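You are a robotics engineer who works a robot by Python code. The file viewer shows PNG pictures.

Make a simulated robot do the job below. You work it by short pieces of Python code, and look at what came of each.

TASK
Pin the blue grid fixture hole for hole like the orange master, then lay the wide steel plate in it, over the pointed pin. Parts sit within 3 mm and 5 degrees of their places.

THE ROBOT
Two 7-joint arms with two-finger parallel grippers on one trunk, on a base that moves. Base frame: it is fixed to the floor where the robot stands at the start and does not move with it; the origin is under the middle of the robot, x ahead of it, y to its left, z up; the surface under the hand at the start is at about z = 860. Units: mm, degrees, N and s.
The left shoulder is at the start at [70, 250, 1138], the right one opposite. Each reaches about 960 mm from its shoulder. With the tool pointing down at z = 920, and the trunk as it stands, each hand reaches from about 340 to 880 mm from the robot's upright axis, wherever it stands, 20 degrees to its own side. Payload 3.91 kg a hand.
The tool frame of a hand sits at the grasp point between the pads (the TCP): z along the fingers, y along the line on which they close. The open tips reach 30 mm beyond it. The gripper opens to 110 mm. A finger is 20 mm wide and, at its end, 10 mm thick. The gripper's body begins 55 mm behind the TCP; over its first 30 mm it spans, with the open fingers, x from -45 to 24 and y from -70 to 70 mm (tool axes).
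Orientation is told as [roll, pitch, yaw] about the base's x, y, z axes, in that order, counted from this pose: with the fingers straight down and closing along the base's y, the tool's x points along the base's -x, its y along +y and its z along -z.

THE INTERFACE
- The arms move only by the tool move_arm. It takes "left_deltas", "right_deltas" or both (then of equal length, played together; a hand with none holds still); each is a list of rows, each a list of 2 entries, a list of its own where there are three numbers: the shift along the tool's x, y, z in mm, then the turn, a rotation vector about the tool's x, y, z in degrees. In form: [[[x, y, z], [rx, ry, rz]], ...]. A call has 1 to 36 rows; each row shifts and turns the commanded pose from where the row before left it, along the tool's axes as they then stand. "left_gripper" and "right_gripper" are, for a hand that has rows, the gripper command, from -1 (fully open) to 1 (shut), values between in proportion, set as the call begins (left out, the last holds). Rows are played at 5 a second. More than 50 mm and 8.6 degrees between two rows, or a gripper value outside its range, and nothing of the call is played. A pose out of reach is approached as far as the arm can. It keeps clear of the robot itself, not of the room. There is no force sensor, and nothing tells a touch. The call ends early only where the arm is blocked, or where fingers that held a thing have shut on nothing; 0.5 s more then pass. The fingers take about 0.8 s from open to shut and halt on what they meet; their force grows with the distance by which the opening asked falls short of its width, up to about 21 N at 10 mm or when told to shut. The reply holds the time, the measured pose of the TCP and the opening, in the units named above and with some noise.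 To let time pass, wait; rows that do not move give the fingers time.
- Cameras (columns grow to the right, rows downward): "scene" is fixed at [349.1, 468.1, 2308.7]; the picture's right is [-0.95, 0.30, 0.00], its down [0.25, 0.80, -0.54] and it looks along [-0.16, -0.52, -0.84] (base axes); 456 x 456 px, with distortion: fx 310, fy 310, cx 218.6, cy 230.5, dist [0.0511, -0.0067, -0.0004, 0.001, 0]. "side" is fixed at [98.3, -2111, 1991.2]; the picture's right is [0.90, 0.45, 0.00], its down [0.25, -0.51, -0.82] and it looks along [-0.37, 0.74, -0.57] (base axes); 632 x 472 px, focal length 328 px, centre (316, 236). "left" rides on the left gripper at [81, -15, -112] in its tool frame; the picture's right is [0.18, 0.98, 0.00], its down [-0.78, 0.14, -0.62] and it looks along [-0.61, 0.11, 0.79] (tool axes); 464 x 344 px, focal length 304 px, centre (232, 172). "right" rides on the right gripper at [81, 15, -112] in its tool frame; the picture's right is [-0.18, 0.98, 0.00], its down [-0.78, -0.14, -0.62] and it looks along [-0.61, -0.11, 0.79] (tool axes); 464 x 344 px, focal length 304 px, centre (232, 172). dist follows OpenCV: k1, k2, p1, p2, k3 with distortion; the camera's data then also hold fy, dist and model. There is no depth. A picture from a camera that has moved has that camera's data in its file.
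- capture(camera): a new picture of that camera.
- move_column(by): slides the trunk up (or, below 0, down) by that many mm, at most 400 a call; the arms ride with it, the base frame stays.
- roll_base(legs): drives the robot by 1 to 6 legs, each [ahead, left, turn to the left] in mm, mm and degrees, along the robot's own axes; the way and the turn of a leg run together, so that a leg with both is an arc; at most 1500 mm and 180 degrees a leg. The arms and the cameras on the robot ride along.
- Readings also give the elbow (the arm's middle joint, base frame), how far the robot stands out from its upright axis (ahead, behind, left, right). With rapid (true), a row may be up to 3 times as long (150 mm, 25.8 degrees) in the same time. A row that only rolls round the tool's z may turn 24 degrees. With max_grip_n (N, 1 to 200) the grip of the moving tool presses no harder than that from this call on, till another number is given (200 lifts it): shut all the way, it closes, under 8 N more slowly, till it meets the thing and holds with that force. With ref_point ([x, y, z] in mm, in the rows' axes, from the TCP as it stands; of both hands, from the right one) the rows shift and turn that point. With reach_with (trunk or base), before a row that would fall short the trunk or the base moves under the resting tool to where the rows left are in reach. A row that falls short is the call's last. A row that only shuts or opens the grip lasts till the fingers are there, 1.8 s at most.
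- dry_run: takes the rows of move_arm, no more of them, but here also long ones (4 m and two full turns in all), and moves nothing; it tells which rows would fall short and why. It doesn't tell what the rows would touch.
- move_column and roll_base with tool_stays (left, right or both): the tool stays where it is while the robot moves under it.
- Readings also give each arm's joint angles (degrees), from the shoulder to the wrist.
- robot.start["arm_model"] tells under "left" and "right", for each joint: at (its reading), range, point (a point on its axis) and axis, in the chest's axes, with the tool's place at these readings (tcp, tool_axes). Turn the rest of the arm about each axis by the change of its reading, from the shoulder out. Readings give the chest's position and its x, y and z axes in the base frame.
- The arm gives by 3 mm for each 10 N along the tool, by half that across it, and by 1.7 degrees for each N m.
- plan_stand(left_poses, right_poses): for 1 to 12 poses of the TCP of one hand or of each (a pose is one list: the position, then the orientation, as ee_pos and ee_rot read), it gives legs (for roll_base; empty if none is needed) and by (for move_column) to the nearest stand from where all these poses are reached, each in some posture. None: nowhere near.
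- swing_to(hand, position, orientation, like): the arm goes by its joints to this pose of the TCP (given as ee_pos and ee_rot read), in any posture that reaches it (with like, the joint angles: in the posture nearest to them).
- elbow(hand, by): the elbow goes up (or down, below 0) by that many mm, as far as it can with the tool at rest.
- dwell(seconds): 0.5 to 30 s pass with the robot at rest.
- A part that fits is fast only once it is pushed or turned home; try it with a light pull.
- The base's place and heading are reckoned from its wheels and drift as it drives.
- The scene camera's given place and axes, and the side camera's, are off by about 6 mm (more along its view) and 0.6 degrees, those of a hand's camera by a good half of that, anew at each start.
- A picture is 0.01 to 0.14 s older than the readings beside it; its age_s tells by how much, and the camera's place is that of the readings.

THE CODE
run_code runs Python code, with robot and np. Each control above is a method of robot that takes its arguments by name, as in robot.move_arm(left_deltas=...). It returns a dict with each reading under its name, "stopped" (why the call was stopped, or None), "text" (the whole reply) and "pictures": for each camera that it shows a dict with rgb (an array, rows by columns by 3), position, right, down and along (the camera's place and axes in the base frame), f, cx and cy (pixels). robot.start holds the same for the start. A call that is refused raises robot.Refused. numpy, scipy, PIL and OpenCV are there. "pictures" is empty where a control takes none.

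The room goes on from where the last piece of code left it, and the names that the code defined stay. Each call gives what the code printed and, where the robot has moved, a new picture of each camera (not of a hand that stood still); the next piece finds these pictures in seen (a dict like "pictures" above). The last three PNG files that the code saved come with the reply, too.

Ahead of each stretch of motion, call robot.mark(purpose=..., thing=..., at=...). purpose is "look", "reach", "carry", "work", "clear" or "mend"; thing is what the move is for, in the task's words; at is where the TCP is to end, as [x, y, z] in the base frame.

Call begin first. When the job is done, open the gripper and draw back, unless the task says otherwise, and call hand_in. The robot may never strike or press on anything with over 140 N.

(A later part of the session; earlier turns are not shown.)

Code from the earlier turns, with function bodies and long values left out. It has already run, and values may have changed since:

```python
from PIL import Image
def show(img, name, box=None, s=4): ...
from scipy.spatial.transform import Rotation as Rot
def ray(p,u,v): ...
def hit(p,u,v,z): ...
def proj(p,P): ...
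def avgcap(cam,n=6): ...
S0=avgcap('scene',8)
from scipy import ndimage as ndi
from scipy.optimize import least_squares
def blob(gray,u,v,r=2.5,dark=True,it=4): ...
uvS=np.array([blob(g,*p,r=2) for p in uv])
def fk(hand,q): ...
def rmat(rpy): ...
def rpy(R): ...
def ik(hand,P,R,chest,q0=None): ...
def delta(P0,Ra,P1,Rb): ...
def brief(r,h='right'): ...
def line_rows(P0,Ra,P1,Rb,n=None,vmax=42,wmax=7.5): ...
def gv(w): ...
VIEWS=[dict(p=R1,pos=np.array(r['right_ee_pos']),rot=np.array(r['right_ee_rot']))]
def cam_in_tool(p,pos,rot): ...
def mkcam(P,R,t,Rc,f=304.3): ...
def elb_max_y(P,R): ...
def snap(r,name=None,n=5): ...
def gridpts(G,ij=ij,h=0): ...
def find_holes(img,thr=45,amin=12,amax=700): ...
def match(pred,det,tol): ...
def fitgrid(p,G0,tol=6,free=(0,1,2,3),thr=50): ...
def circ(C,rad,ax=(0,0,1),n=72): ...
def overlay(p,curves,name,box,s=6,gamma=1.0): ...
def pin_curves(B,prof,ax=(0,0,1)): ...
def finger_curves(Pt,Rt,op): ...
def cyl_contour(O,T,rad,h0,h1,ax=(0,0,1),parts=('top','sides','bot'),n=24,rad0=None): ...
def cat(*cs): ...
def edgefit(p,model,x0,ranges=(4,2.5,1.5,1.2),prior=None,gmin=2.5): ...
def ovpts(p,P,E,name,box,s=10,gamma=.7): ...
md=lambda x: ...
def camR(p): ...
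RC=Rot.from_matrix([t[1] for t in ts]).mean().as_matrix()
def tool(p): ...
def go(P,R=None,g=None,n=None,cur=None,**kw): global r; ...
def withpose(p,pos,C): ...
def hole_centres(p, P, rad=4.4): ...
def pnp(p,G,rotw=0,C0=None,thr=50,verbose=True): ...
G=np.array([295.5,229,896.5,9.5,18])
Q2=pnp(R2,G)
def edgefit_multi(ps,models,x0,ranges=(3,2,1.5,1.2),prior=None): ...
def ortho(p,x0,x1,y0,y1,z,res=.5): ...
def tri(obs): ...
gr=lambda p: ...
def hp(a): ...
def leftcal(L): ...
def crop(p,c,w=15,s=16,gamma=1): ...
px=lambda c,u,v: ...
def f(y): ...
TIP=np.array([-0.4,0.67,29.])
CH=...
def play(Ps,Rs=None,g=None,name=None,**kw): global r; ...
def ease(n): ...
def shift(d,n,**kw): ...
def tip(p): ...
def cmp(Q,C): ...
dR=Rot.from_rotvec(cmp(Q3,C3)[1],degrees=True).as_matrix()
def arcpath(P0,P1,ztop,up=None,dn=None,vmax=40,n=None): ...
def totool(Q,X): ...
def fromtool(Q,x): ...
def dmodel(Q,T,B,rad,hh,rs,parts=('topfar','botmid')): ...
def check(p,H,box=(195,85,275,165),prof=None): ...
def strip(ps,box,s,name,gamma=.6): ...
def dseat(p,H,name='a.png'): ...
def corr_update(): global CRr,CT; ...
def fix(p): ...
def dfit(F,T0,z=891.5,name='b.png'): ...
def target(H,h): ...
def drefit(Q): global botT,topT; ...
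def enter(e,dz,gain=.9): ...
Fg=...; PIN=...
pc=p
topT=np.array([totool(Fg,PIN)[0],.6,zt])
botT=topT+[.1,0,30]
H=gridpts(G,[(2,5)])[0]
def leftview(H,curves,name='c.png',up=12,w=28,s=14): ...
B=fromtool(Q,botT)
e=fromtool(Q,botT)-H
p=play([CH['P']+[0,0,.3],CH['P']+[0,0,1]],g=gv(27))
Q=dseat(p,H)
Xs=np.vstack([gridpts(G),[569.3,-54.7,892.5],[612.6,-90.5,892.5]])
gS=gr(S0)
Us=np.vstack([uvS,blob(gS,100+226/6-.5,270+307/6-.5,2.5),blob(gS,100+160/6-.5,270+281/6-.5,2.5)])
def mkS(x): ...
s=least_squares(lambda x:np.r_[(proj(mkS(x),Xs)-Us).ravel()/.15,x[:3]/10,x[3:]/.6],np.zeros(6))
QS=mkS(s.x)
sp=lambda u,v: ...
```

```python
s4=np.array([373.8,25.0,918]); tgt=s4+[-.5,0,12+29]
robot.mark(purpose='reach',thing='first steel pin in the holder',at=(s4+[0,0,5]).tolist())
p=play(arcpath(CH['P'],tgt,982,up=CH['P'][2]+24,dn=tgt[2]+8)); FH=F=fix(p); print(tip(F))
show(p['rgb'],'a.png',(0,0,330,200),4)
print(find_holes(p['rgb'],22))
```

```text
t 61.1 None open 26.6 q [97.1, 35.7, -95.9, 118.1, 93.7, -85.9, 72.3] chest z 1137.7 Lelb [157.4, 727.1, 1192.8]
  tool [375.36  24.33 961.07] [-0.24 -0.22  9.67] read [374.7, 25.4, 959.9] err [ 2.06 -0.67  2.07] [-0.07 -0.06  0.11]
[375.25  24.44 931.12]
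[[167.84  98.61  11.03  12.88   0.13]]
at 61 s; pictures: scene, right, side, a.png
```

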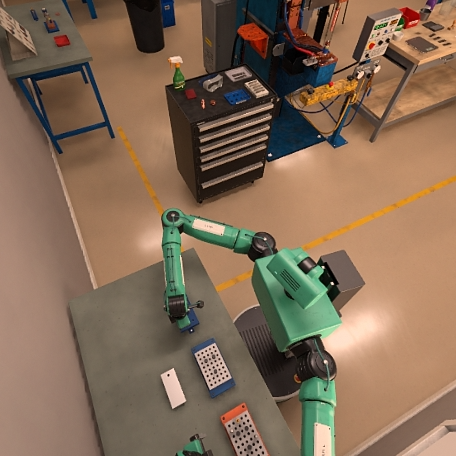

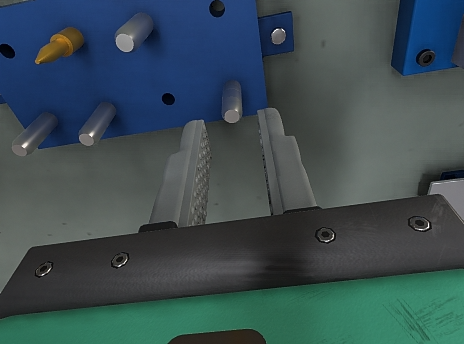

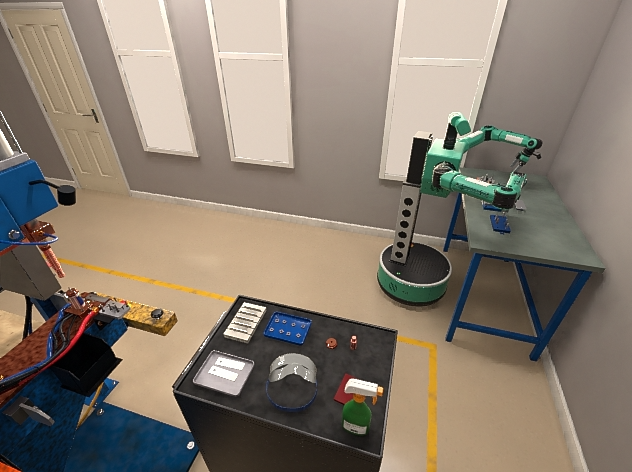

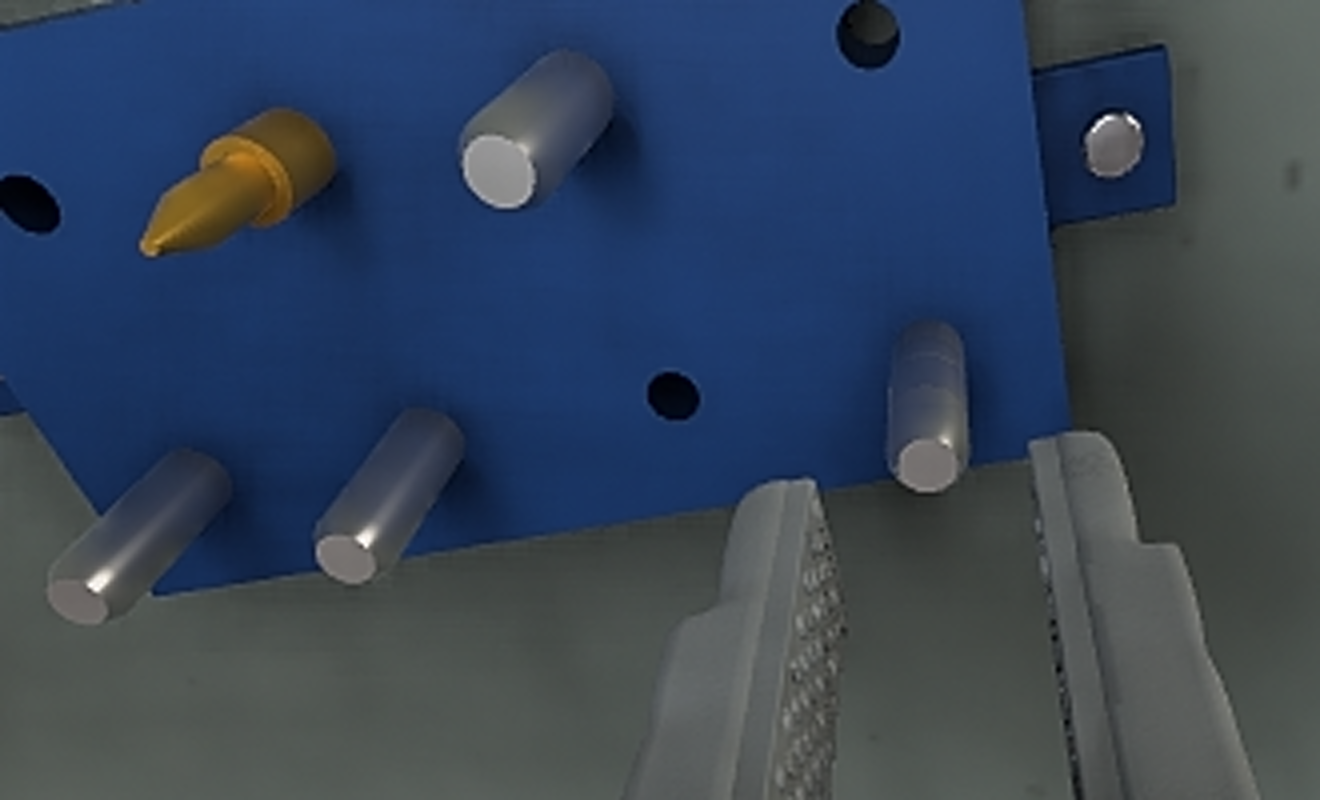

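```python
def circ_contour(C,rad,n=40):
    t=np.linspace(0,2*np.pi,n,endpoint=False)[:,None]; a,b=np.eye(3)[:2]
    return np.array(C)+rad*(np.cos(t)*a+np.sin(t)*b),-np.sin(t)*a+np.cos(t)*b
q4=lambda u,v:(u/4-.4,v/4-.4)
def fitcirc(p,uv,z,rad):
    c=hit(p,*uv,z); y,inf=edgefit(p,lambda y:circ_contour([y[0],y[1],z],y[2]),[c[0],c[1],rad],ranges=(2,1.5,1.2,1.)); return proj(p,[y[0],y[1],z])[0],y
for nm,a,b,z,rad in [('h2',q4(673,396),(42,188.6),877.5,4.5),('h3',q4(868,35),(54.5,148.3),877.5,4.5),('s4',q4(927,464),(62.3,207.6),918,4.2)]:
    ua,ya=fitcirc(FH,a,z,rad); ub,yb=fitcirc(Q2,b,z,rad); print(nm,tri([(FH,*ua),(Q2,*ub)]),ya,yb)
def smodel(p,B,T,rad=5.6,rt=4.2,parts=('sides','bot')):
    ax=(T-B)/np.linalg.norm(T-B); L=np.linalg.norm(T-B)
    return cat(cyl_contour(p['position'],T,rt,0,0,ax,parts=('top',)),cyl_contour(p['position'],T,rad,12,L,ax,parts=parts))
for nm,uv in dict(s4=(927,464),s3=(500,172),s2=(345,558),s1=(78,600)).items():
    c=hit(FH,*q4(*uv),918)
    y,inf=edgefit(FH,lambda y:smodel(FH,np.array([y[0],y[1],878.5]),np.array([y[0],y[1],878.5+y[2]]),y[3],y[4]),[c[0],c[1],40,5.6,4.2],ranges=(2,1.5,1.2)); print(nm,y,inf['mad'])
```

```text
h2 (array([382.65, -20.06, 876.36]), [0.42, 0.42]) [381.73 -19.99   4.42] [382.11 -18.97   4.28]
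h3 (array([327.26,  15.98, 876.98]), [0.57, 0.57]) [326.69  15.68   4.47] [327.42  16.63   4.26]
s4 (array([375.34,  23.84, 915.75]), [0.32, 0.32]) [373.81  23.72   4.23] [373.54  25.66   4.29]
s4 [374.13  23.67  38.92   6.04   4.26] 0.09051194741557037
s3 [333.94 -27.89  38.66   6.04   4.26] 0.09193834533020868
s2 [388.83 -63.5   38.82   6.04   4.27] 0.10210419937528172
s1 [ 396.21 -107.22   38.74    6.1     4.23] 0.09500836097772805
at 61 s; pictures: none, as the robot has not moved
```

```python
ZH=876.8
def sfit(F,c,name='b.png',ranges=(4,3,2,1.5,1.2),parts=('sides','bot')):
    mm=lambda y:smodel(F,np.array([y[0],y[1],ZH]),np.array([y[0],y[1],ZH+y[2]]),y[3],4.28,parts)
    y,inf=edgefit(F,mm,[c[0],c[1],39.3,6.05],ranges=ranges,prior=lambda y:[(y[3]-6.05)*5,(y[2]-39.3)*.5]); print('  pin',y,round(inf['mad'],2))
    if name:
        q=proj(F,[y[0],y[1],ZH+20])[0].astype(int); ovpts(F,mm(y)[0],inf['E'],name,(max(0,q[0]-35),max(0,q[1]-42),q[0]+35,q[1]+42),8)
    return np.array([y[0],y[1],ZH])
HP={nm:sfit(FH,hit(FH,*q4(*uv),ZH+39.3),None) for nm,uv in dict(s4=(927,464),s3=(500,172),s2=(345,558),s1=(78,600)).items()}
def topcentre(F,c):
    # coarse search for the pin in the picture round its predicted place
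    g=F['rgb'].astype(float); gx=np.stack([ndi.gaussian_filter(g[...,k],.8,order=(0,1)) for k in range(3)],-1); gy=np.stack([ndi.gaussian_filter(g[...,k],.8,order=(1,0)) for k in range(3)],-1)
    P,T=smodel(F,np.array([c[0],c[1],ZH]),np.array([c[0],c[1],ZH+39.3]),6.05,4.28); q=proj(F,P); t=proj(F,P+.1*T)-q; t/=np.linalg.norm(t,axis=1)[:,None]; best=(-1,)
    for dx in np.arange(-3,3.1,.3):
        for dy in np.arange(-3,3.1,.3):
            u=np.round(proj(F,P+[dx,dy,0])).astype(int); sc=np.minimum(np.linalg.norm(gx[u[:,1],u[:,0]]*t[:,1:]-gy[u[:,1],u[:,0]]*t[:,:1],axis=1),20).sum()
            if sc>best[0]: best=(sc,dx,dy)
    return np.array(c)+[best[1],best[2],0]
def grab_steel(F,B,h=16):
    global Fg,PIN,pc
    d=B+[0,0,h]-tip(F); p=shift(d+[0,.2,0],6); Fg=fix(p); PIN=sfit(Fg,topcentre(Fg,B)); t=totool(Fg,PIN+[0,0,h+10])-TIP; print('pin from tip',t,'h',tip(Fg)[2]-ZH)
    assert abs(t[0])<3 and abs(t[1])<2.5
    lat=CH['R']@[0,t[1]*.8,0] if abs(t[1])>.6 else np.zeros(3)
    pc=play([CH['P']+lat]*(3 if lat.any() else 1),g=1,max_grip_n=200); strip([Fg,pc],(195,85,270,185),7,'c.png')
grab_steel(FH,HP['s4'])
```

```text
pin [374.83  23.67  39.32   6.07] 0.1
  pin [334.28 -28.31  39.15   6.08] 0.1
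  pin [389.68 -64.28  39.17   6.09] 0.1
  pin [ 397.11 -108.36   39.1     6.13] 0.09
t 62.6 None open 26.6 q [94.8, 35.6, -99.0, 118.3, 90.0, -82.9, 72.7] chest z 1136.5 Lelb [158.1, 728.7, 1187.7]
  tool [373.74  23.93 921.9 ] [-0.12 -0.12  9.67] read [373.9, 26.0, 922.5] err [ 0.86 -0.5   1.22] [0.04 0.05 0.11]
  pin [374.76  24.78  39.1    6.06] 0.11
pin from tip [ -1.34   0.49 -10.85] h 15.148539939235093
t 63.2 None open 10.6 q [94.8, 35.6, -99.1, 118.2, 90.0, -82.9, 72.7] chest z 1136.4 Lelb [158.1, 728.7, 1187.7]
  tool [373.99  24.01 921.7 ] [-0.17 -0.04  9.67] read [374.1, 26.1, 922.3] err [ 1.12 -0.42  1.01] [-0.03  0.13  0.11]
at 63 s; pictures: scene, right, side, b.png, c.png
```

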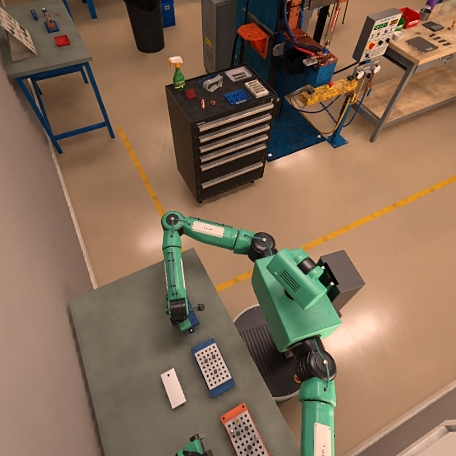

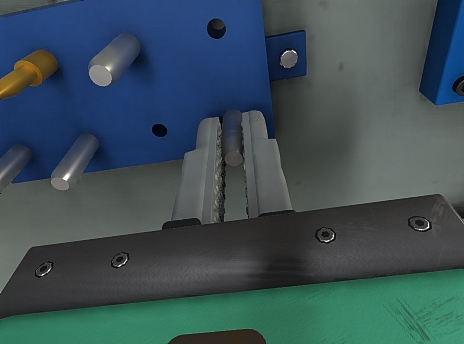

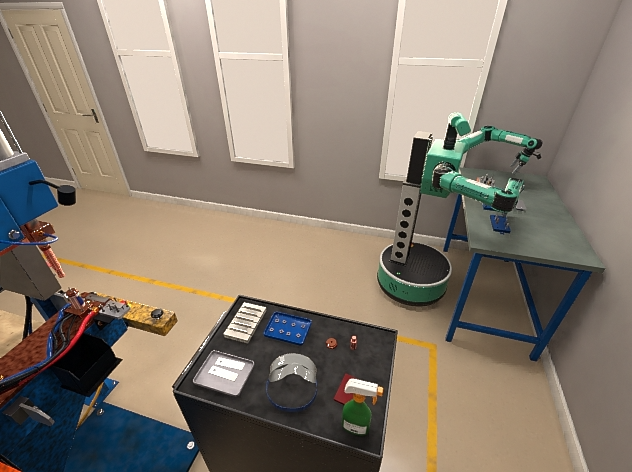

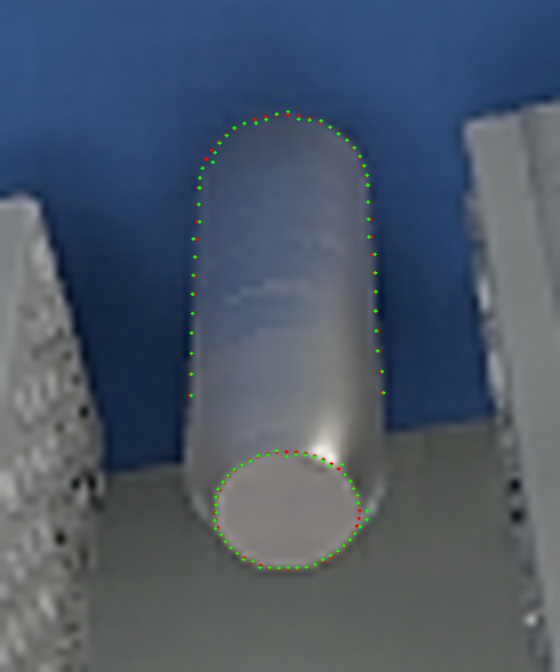

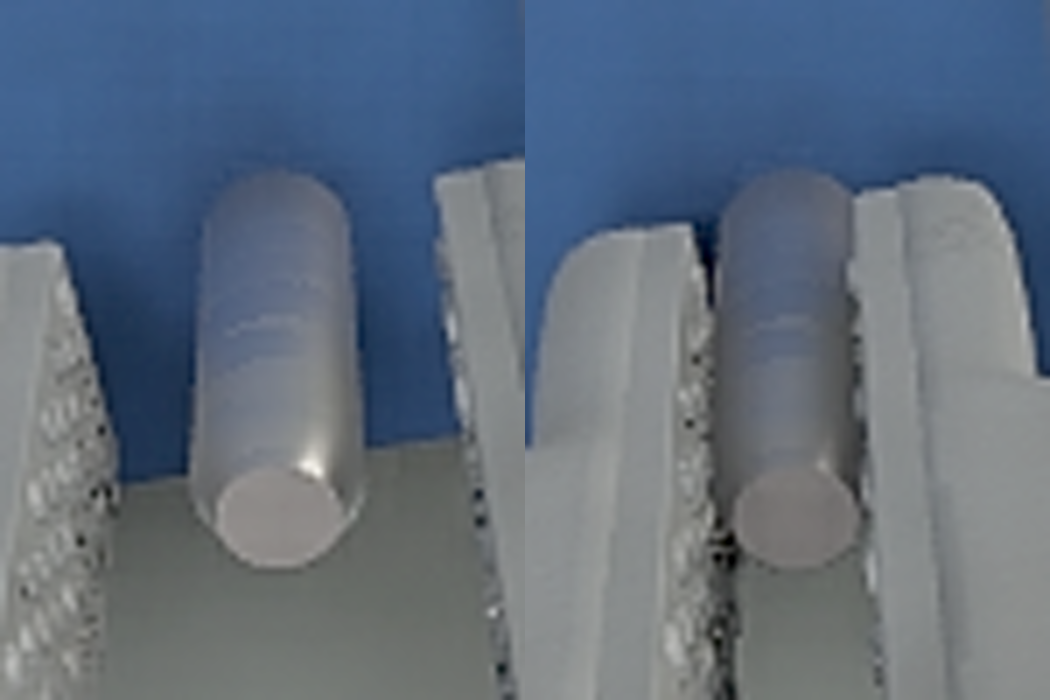

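```python
def set_inhand(L=39.3):
    global topT,botT
    a=totool(Fg,PIN); b=totool(fix(pc),PIN); z=(a[2]+b[2])/2; print('shoulder in tool',a,b)
    x=a[0]-(z-a[2])*.5
    topT=np.array([x,.65,z-L]); botT=np.array([x,.65,z+12])
def srefit(Q,name='b.png'):
    global topT,botT
    T,B=fromtool(Q,topT),fromtool(Q,botT); O=Q['position']
    def mm(y):
        t,b=T+[y[0],y[1],0],B+[y[2],y[3],0]; ax=(t-b)/np.linalg.norm(t-b)
        return cat(cyl_contour(O,t,4.28,0,0,ax,parts=('top',)),cyl_contour(O,b+12*ax,6.05,0,0,ax,parts=('botmid',),n=40),cyl_contour(O,b-.9*ax,3.7,0,0,ax,parts=('botmid',),n=40))
    y,inf=edgefit(Q,mm,[0,0,0,0],ranges=(2,1.5,1.2,1.)); print('  refit',y,round(inf['mad'],2),inf['n'])
    ovpts(Q,mm(y)[0],inf['E'],name,(205,85,265,175),10)
    topT=totool(Q,T+[y[0],y[1],0]); botT=totool(Q,B+[y[2],y[3],0]); e=fromtool(Q,botT)-H; print('  ',topT,botT,'bot-H',e); return e
set_inhand(); RTOP=4.28
ERR=np.array([0.1,-.3,0.2]); dRm=Rot.from_rotvec([.05,0,.05],degrees=True).as_matrix()
H=gridpts(G,[(2,7)])[0]; P1=target(H,4)
robot.mark(purpose='carry',thing='first steel pin to its hole in the blue grid fixture',at=target(H,-12).tolist())
p=play(arcpath(CH['P'],P1,995,up=CH['P'][2]+30,dn=P1[2]+22))
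Q,e=check(p,H,(195,85,275,175)); e=srefit(Q)
QLx=leftview(H,[(circ(H,4.4),(0,255,0))]+pin_curves(fromtool(Q,botT),[(-.9,3.7),(12,6)]),w=22)
```

```text
shoulder in tool [-1.64  1.12 44.15] [-1.44  1.13 43.94]
t 67.3 None open 10.6 q [98.0, -4.5, -95.0, 101.8, 96.4, -83.3, 95.9] chest z 1136.6 Lelb [155.3, 726.8, 1191.8]
  tool [283.51 291.15 957.78] [-0.22 -0.09  9.69] read [283.3, 292.4, 956.7] err [0.15 0.51 1.43] [-0.07  0.07  0.13]
  bot-H [-1.08  0.55  3.03] top-H [-1.2   0.6  54.33] chain err [-0.95  0.24 -0.77] [0.07 0.06 0.03]
  refit [ 0.03  0.03 -0.99 -0.92] 0.15 78
   [-1.62  0.67  4.75] [-0.46 -0.09 56.05] bot-H [-2.07 -0.37  3.03]
left [  2.3    0.28   3.45   0.13   0.32  -0.38 249.34 505.31   9.49] 0.07266326097852936 7 15
at 67 s; pictures: scene, right, side, a.png, b.png, c.png
```

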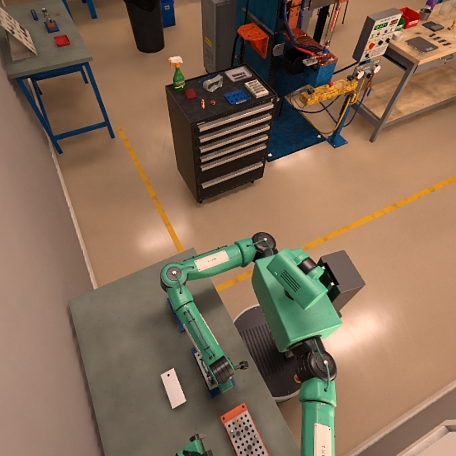

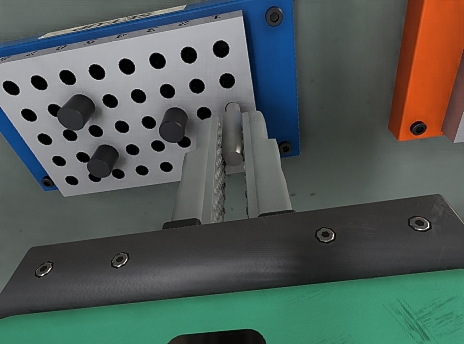

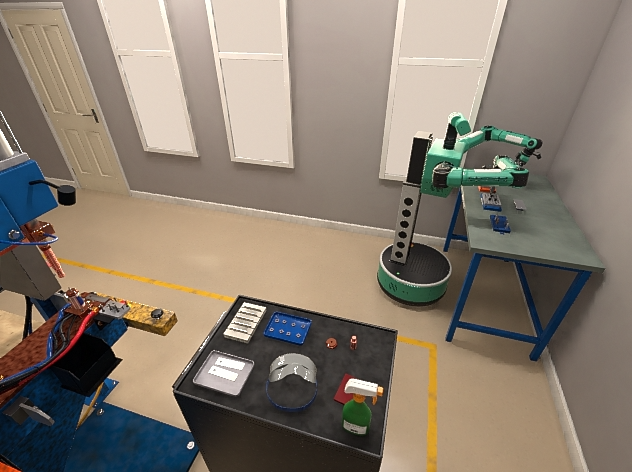

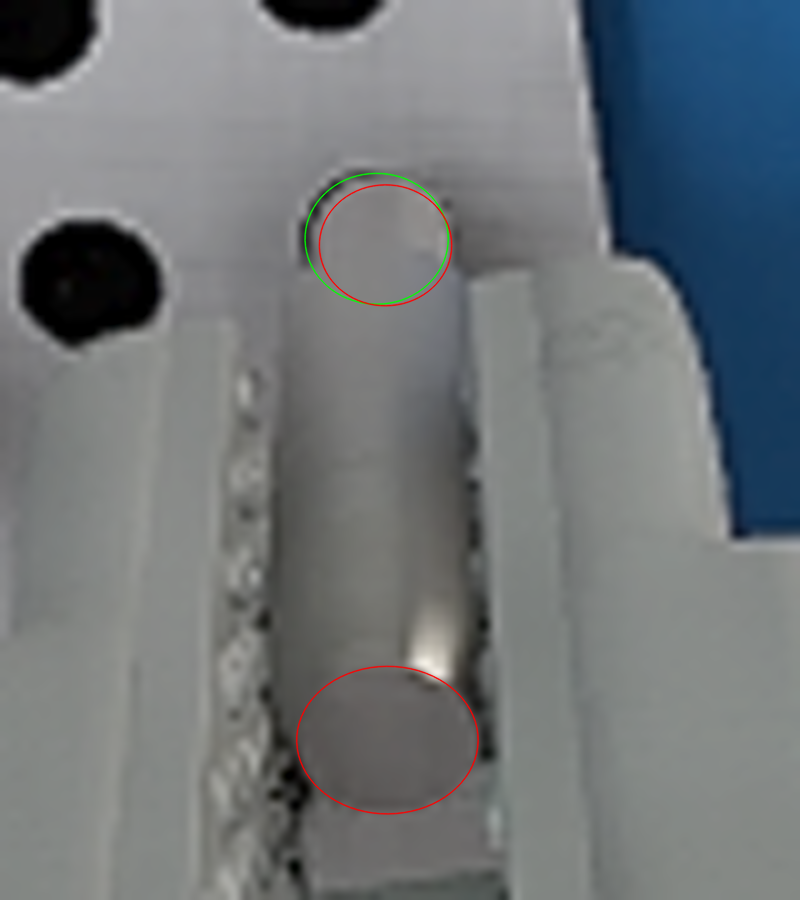

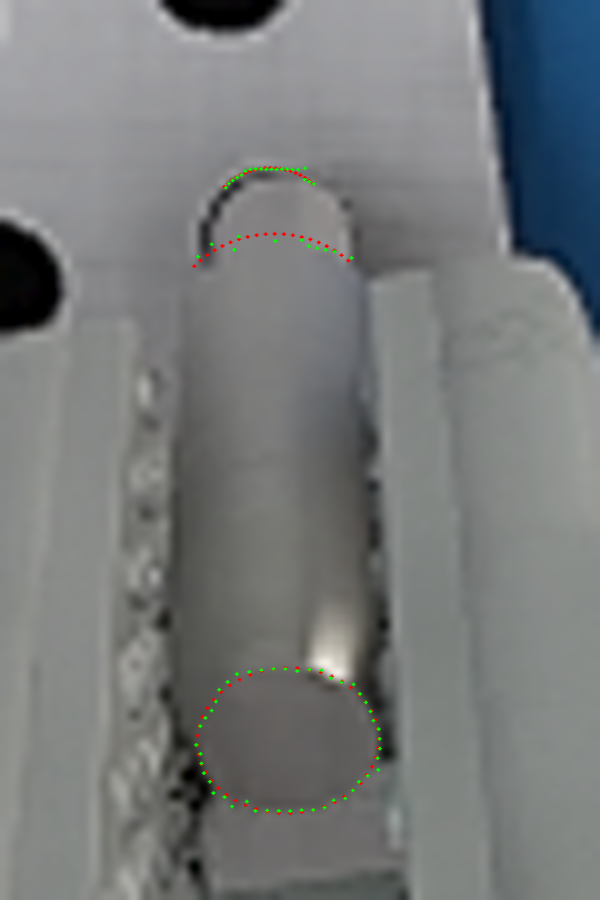

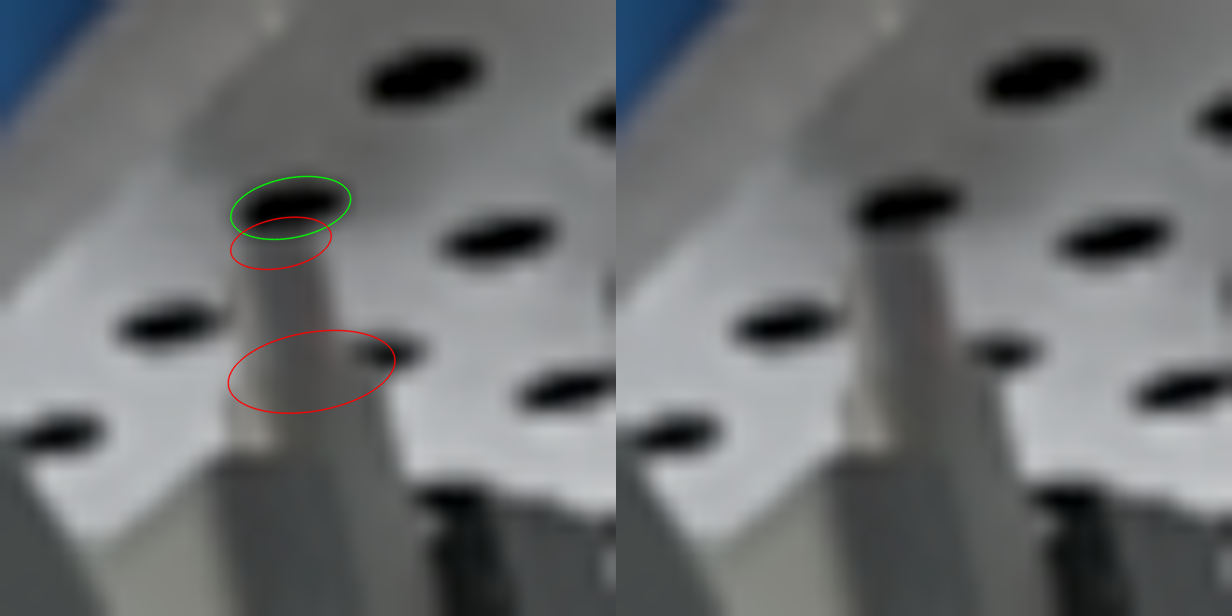

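```python
set_inhand(); botT[1]=.45
B=fromtool(Q,botT); O=Q['position']; v=(O-B)/(O-B)[2]
c=proj(QLx,H+[0,0,8])[0].astype(int); box=(c[0]-11,c[1]-12,c[0]+11,c[1]+14); ims=[]
for dz in (0,1.2,2.4):
    overlay(QLx,pin_curves(B+v*dz,[(-.9,3.7),(5,4),(12,6)]),'a.png',box,20,.8); ims.append(np.array(Image.open('a.png'))); print(dz,B+v*dz-H)
Image.fromarray(np.hstack(ims)).save('a.png')
```

```text
shoulder in tool [-1.64  1.12 44.15] [-1.44  1.13 43.94]
0 [-1.05  0.35  3.03]
1.2 [-1.65  0.36  4.23]
2.4 [-2.25  0.37  5.43]
at 67 s; pictures: a.png
```

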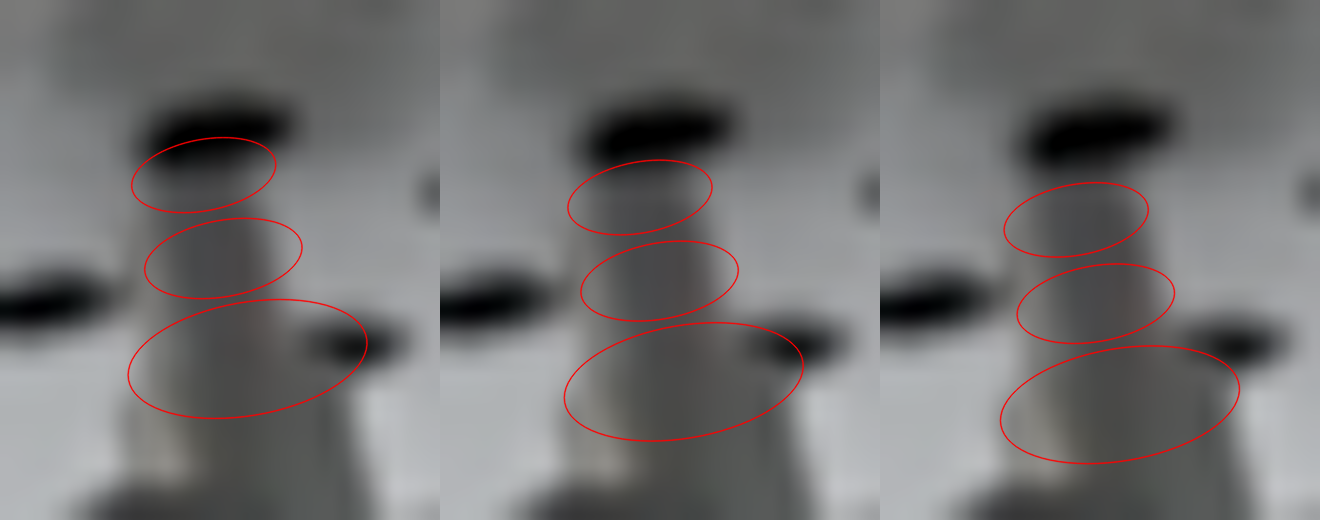

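```python
def raise_inhand(Q,dz):
    global topT,botT
    B,T=fromtool(Q,botT),fromtool(Q,topT); O=Q['position']
    botT=totool(Q,B+(O-B)/(O-B)[2]*dz); topT=totool(Q,T+(O-T)/(O-T)[2]*dz)
raise_inhand(Q,2.0)
p=shift([1.5,0,-2.2],2); Q,e=check(p,H,(195,85,275,175))
QLx=leftview(H,[(circ(H,4.4),(0,255,0))]+pin_curves(fromtool(Q,botT),[(-1.9,3.2),(5,4),(12,6)]),w=14,up=8,s=20)
```

```text
t 68.1 None open 10.6 q [97.8, -4.2, -95.2, 101.8, 96.2, -83.2, 95.6] chest z 1136.6 Lelb [155.3, 726.8, 1191.8]
  tool [285.07 290.05 954.88] [-0.19 -0.02  9.73] read [285.7, 291.4, 954.4] err [ 0.21 -0.58  0.73] [-0.05  0.14  0.17]
  bot-H [ 0.06 -0.58  3.02] top-H [-0.6  -0.38 54.32] chain err [-0.37 -0.73 -0.58] [ 0.12 -0.02  0.04]
left [  1.95   0.23   3.45   0.16   0.31  -0.34 249.13 505.09   9.56] 0.07497810484439443 8 15
at 68 s; pictures: scene, side, a.png, c.png
```

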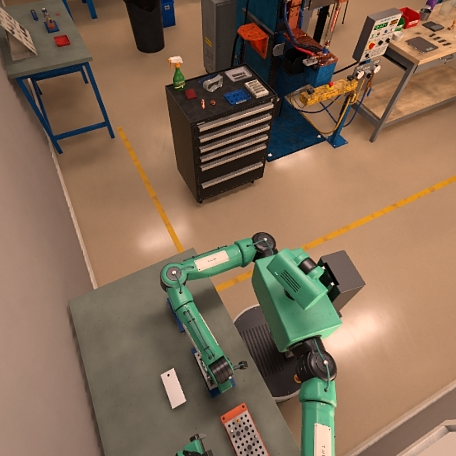

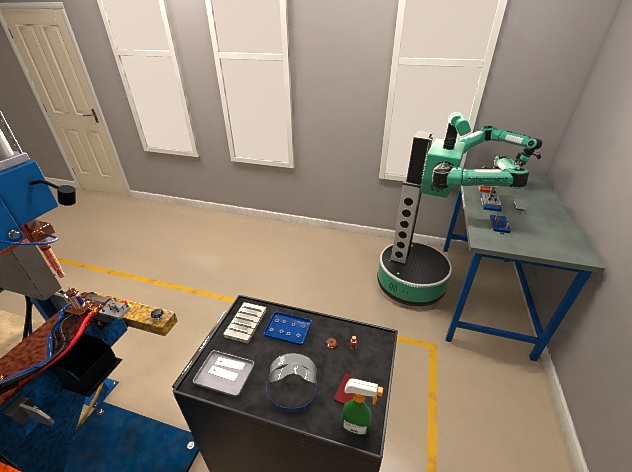

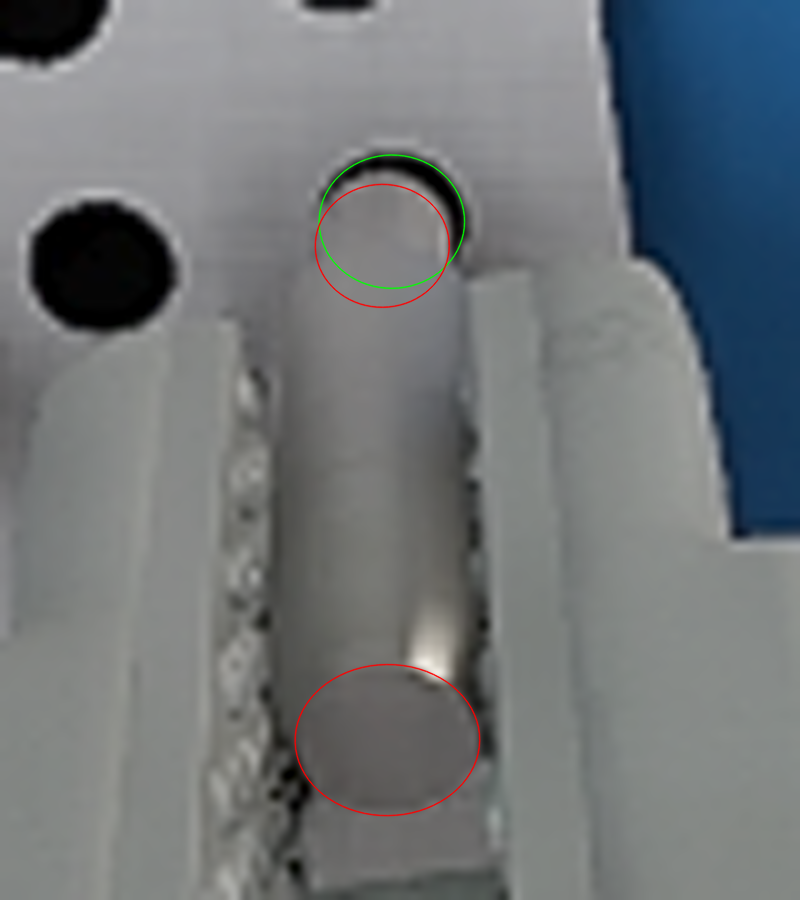

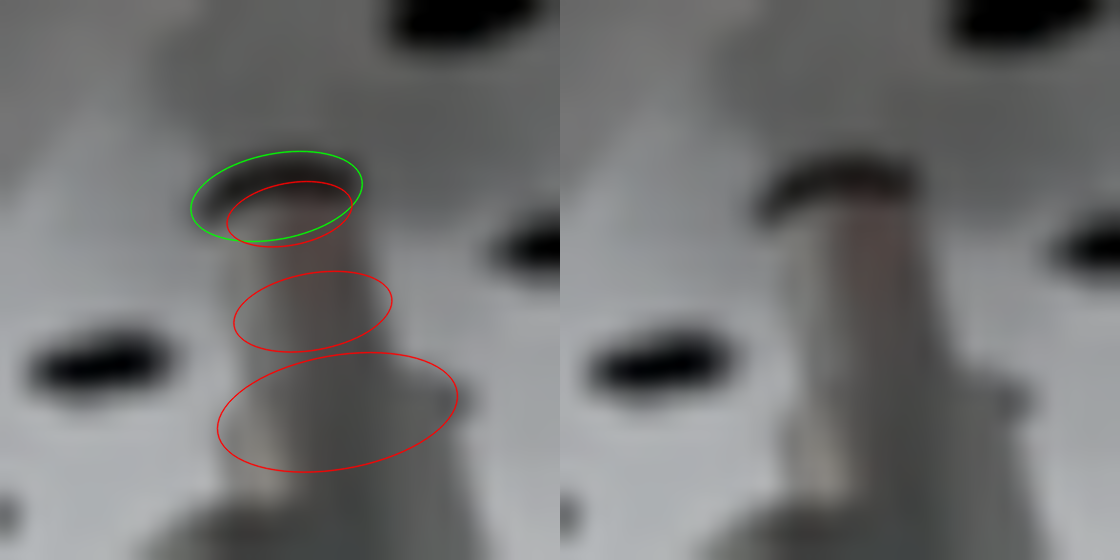

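```python
pb=p; p=enter([-.25,-.5],7,.8); Q,e=check(p,H,(195,85,275,175)); strip([pb,p],(208,90,258,180),9,'b.png')
```

```text
t 69.1 None open 10.6 q [97.3, -4.5, -95.7, 101.5, 95.6, -82.8, 95.6] chest z 1136.6 Lelb [155.3, 726.8, 1191.8]
  tool [286.79 291.69 948.02] [-0.33 -0.17  9.64] read [286.1, 292.3, 947.5] err [1.74 0.66 0.88] [-0.17 -0.03  0.08]
  bot-H [ 0.63  0.29 -3.99] top-H [-0.03  0.58 47.31] chain err [-0.   -0.21 -0.59] [ 0.03 -0.02  0.03]
at 69 s; pictures: scene, right, side, a.png, b.png
```

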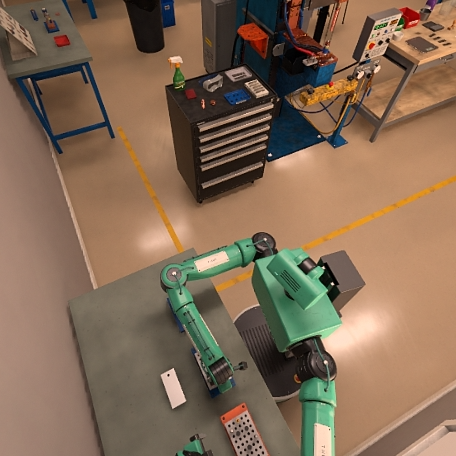

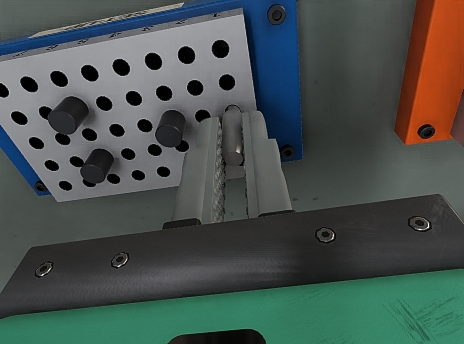

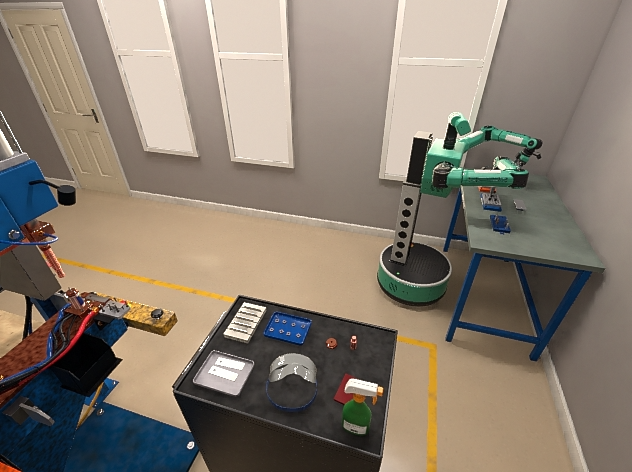

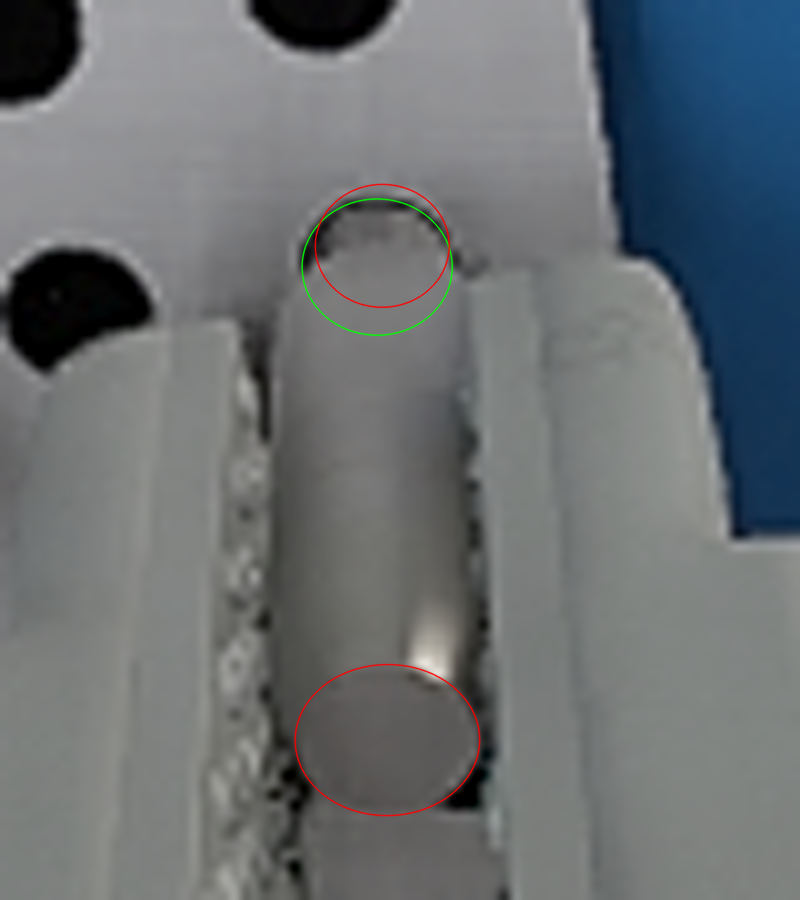

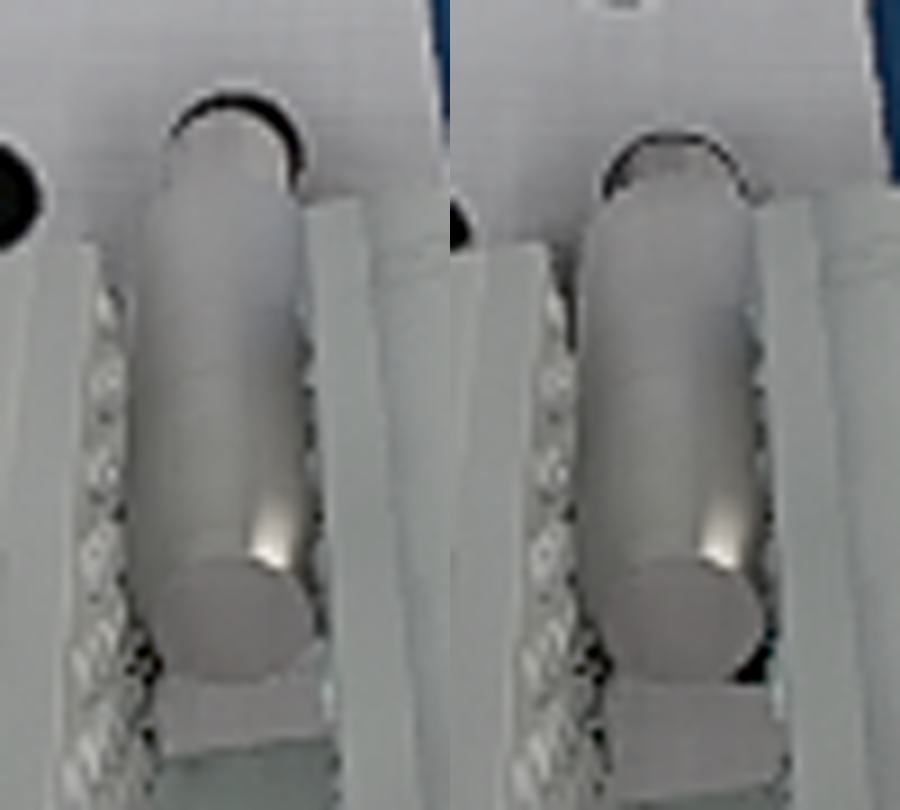

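```python
def sseat(p,H,name='a.png'):
    Q=pnp(p,G,rotw=3,C0=dR@CH['R']@RC,verbose=False); VIEWS[-1]['Q']=Q
    mm=lambda y:smodel(Q,H+[y[0],y[1],0],H+[y[0],y[1],y[2]],6.05,4.28)
    y,inf=edgefit(Q,mm,[0,0,39.3],ranges=(3,2,1.5,1.2)); print('  seat fit',y,round(inf['mad'],2),'tip',tip(Q)-H)
    c=proj(Q,H+[0,0,20])[0].astype(int); overlay(Q,pin_curves(H,[(0,6.05),(39.3,4.28)]),name,(c[0]-35,max(0,c[1]-45),c[0]+35,c[1]+45),9,.7); return Q
def seat(e,extra=1.0):
    p=shift([0,0,-(12+e[2])-extra],4); Q=pnp(p,G,rotw=3,C0=dR@CH['R']@RC,verbose=False); e=fromtool(Q,botT)-H; print('  seated?',e,'chain err',cmp(Q,(CH['P'],CH['R']))[0]); return e
e=seat(e,1.5); assert e[2]<-10.5
robot.mark(purpose='clear',thing='first steel pin in the blue grid fixture',at=(CH['P']+[0,0,2]).tolist())
p=play([CH['P']+[0,0,.5],CH['P']+[0,0,1.5]],g=gv(25)); Q=sseat(p,H); corr_update()
```

```text
t 70.1 None open 10.6 q [96.7, -4.6, -96.4, 101.4, 94.9, -82.4, 95.7] chest z 1136.7 Lelb [155.3, 726.8, 1191.8]
  tool [286.04 291.68 939.31] [-0.45 -0.06  9.75] read [286.3, 291.8, 939.2] err [0.98 0.65 1.67] [-0.3   0.05  0.19]
  seated? [  0.58   0.27 -11.73] chain err [-0.02 -0.14  1.18]
t 71.0 None open 24.8 q [96.6, -4.5, -96.4, 101.7, 94.5, -82.0, 95.9] chest z 1136.6 Lelb [155.3, 726.8, 1191.8]
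  tool [285.39 291.88 939.58] [ 0.06 -0.28  9.64] read [285.9, 292.6, 938.0] err [0.33 0.84 0.45] [ 0.24 -0.08  0.08]
  seat fit [ 0.21  0.2  38.74] 0.11 tip [ 0.18  1.11 12.16]
corr [-0.75 -0.88 -1.17] [0.58 0.46 0.7 ] [-0.06  0.11  0.19]
at 71 s; pictures: scene, right, side, a.png
```

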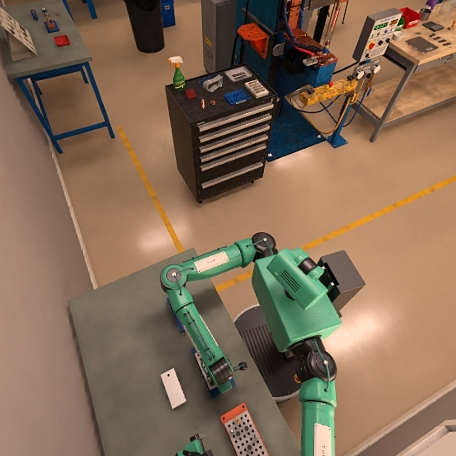

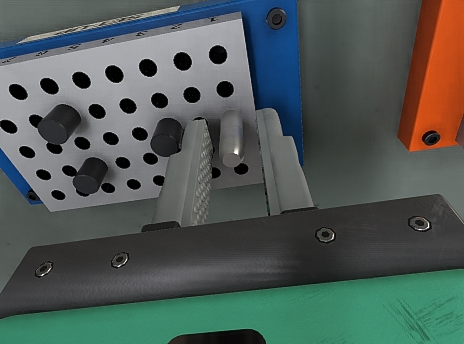

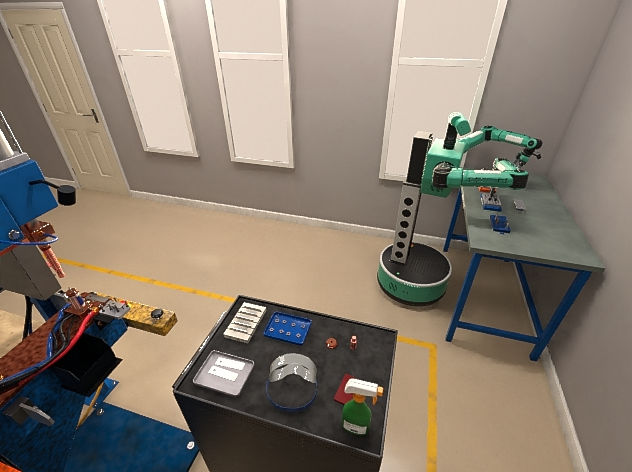

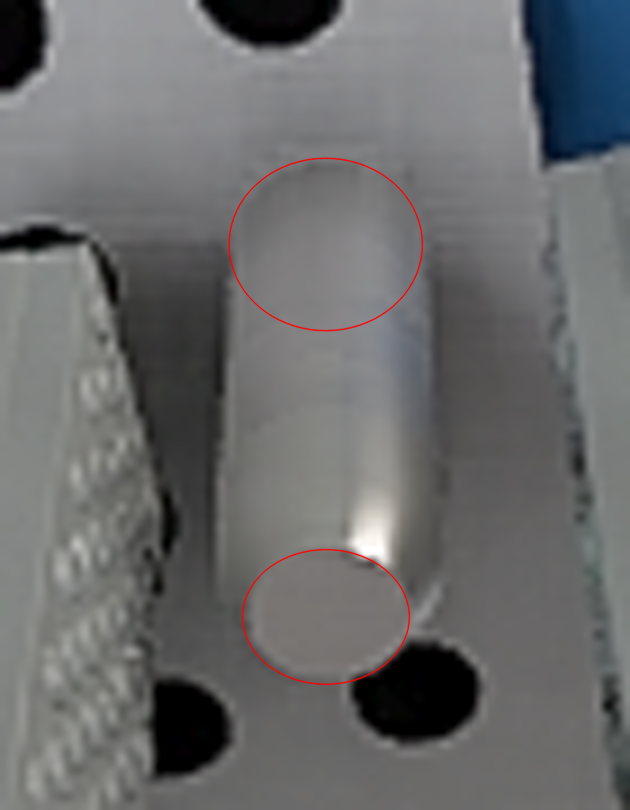

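```python
ZH=878.8; LS=38.8
def sfit(F,c,name='b.png',ranges=(2,1.5,1.2),parts=('sides','bot')):
    mm=lambda y:smodel(F,np.array([y[0],y[1],ZH]),np.array([y[0],y[1],ZH+y[2]]),y[3],4.25,parts)
    y,inf=edgefit(F,mm,[c[0],c[1],LS,6.0],ranges=ranges,prior=lambda y:[(y[3]-6.0)*5,(y[2]-LS)*.5]); print('  pin',y,round(inf['mad'],2))
    if name:
        q=proj(F,[y[0],y[1],ZH+20])[0].astype(int); ovpts(F,mm(y)[0],inf['E'],name,(max(0,q[0]-35),max(0,q[1]-42),q[0]+35,q[1]+42),8)
    return np.array([y[0],y[1],ZH])
HP={nm:sfit(FH,hit(FH,*q4(*uv),ZH+LS),None)+[0,.8,0] for nm,uv in dict(s3=(500,172),s2=(345,558),s1=(78,600)).items()}
def fetch_steel(B,h,thing):
    global Fg,PIN,pc
    tgt=B+[0,0,h]-CH['R']@TIP-[.3,-1.0,.3]
    robot.mark(purpose='reach',thing=thing,at=tgt.tolist())
    p=play(arcpath(CH['P'],tgt,992,up=973,dn=958)); Fg=fix(p); PIN=sfit(Fg,topcentre(Fg,B)); t=totool(Fg,PIN+[0,0,h+10])-TIP; print('pin from tip',t,'h',tip(Fg)[2]-ZH)
    assert abs(t[0])<3.5 and abs(t[1])<2.5
    lat=CH['R']@[0,t[1]*.7,0] if abs(t[1])>.7 else np.zeros(3)
    pc=play([CH['P']+lat]*(3 if lat.any() else 1),g=1); strip([Fg,pc],(195,85,270,185),7,'c.png')
fetch_steel(HP['s2'],14,'second steel pin in the holder')
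```

```text
pin [333.86 -27.79  38.66   6.02] 0.1
  pin [388.68 -63.37  38.74   6.02] 0.09
  pin [ 396.03 -107.     38.69    6.07] 0.09
t 76.7 None open 24.8 q [94.3, 48.1, -98.6, 119.4, 89.3, -83.7, 61.5] chest z 1136.7 Lelb [159.9, 725.9, 1192.1]
  tool [388.19 -62.34 924.51] [ 0.05 -0.23  9.72] read [389.3, -60.6, 924.9] err [ 0.19 -0.11  3.01] [ 0.22 -0.03  0.16]
  pin [388.03 -62.36  38.78   6.03] 0.1
pin from tip [-0.05 -0.26 -8.38] h 15.625791672915511
t 77.2 None open 10.8 q [94.3, 48.1, -98.6, 119.4, 89.4, -83.8, 61.5] chest z 1136.7 Lelb [159.9, 725.9, 1192.1]
  tool [387.96 -62.48 924.61] [ 0.03 -0.16  9.73] read [389.1, -60.7, 925.0] err [-0.04 -0.25  3.11] [0.19 0.04 0.17]
at 77 s; pictures: scene, right, side, b.png, c.png
```

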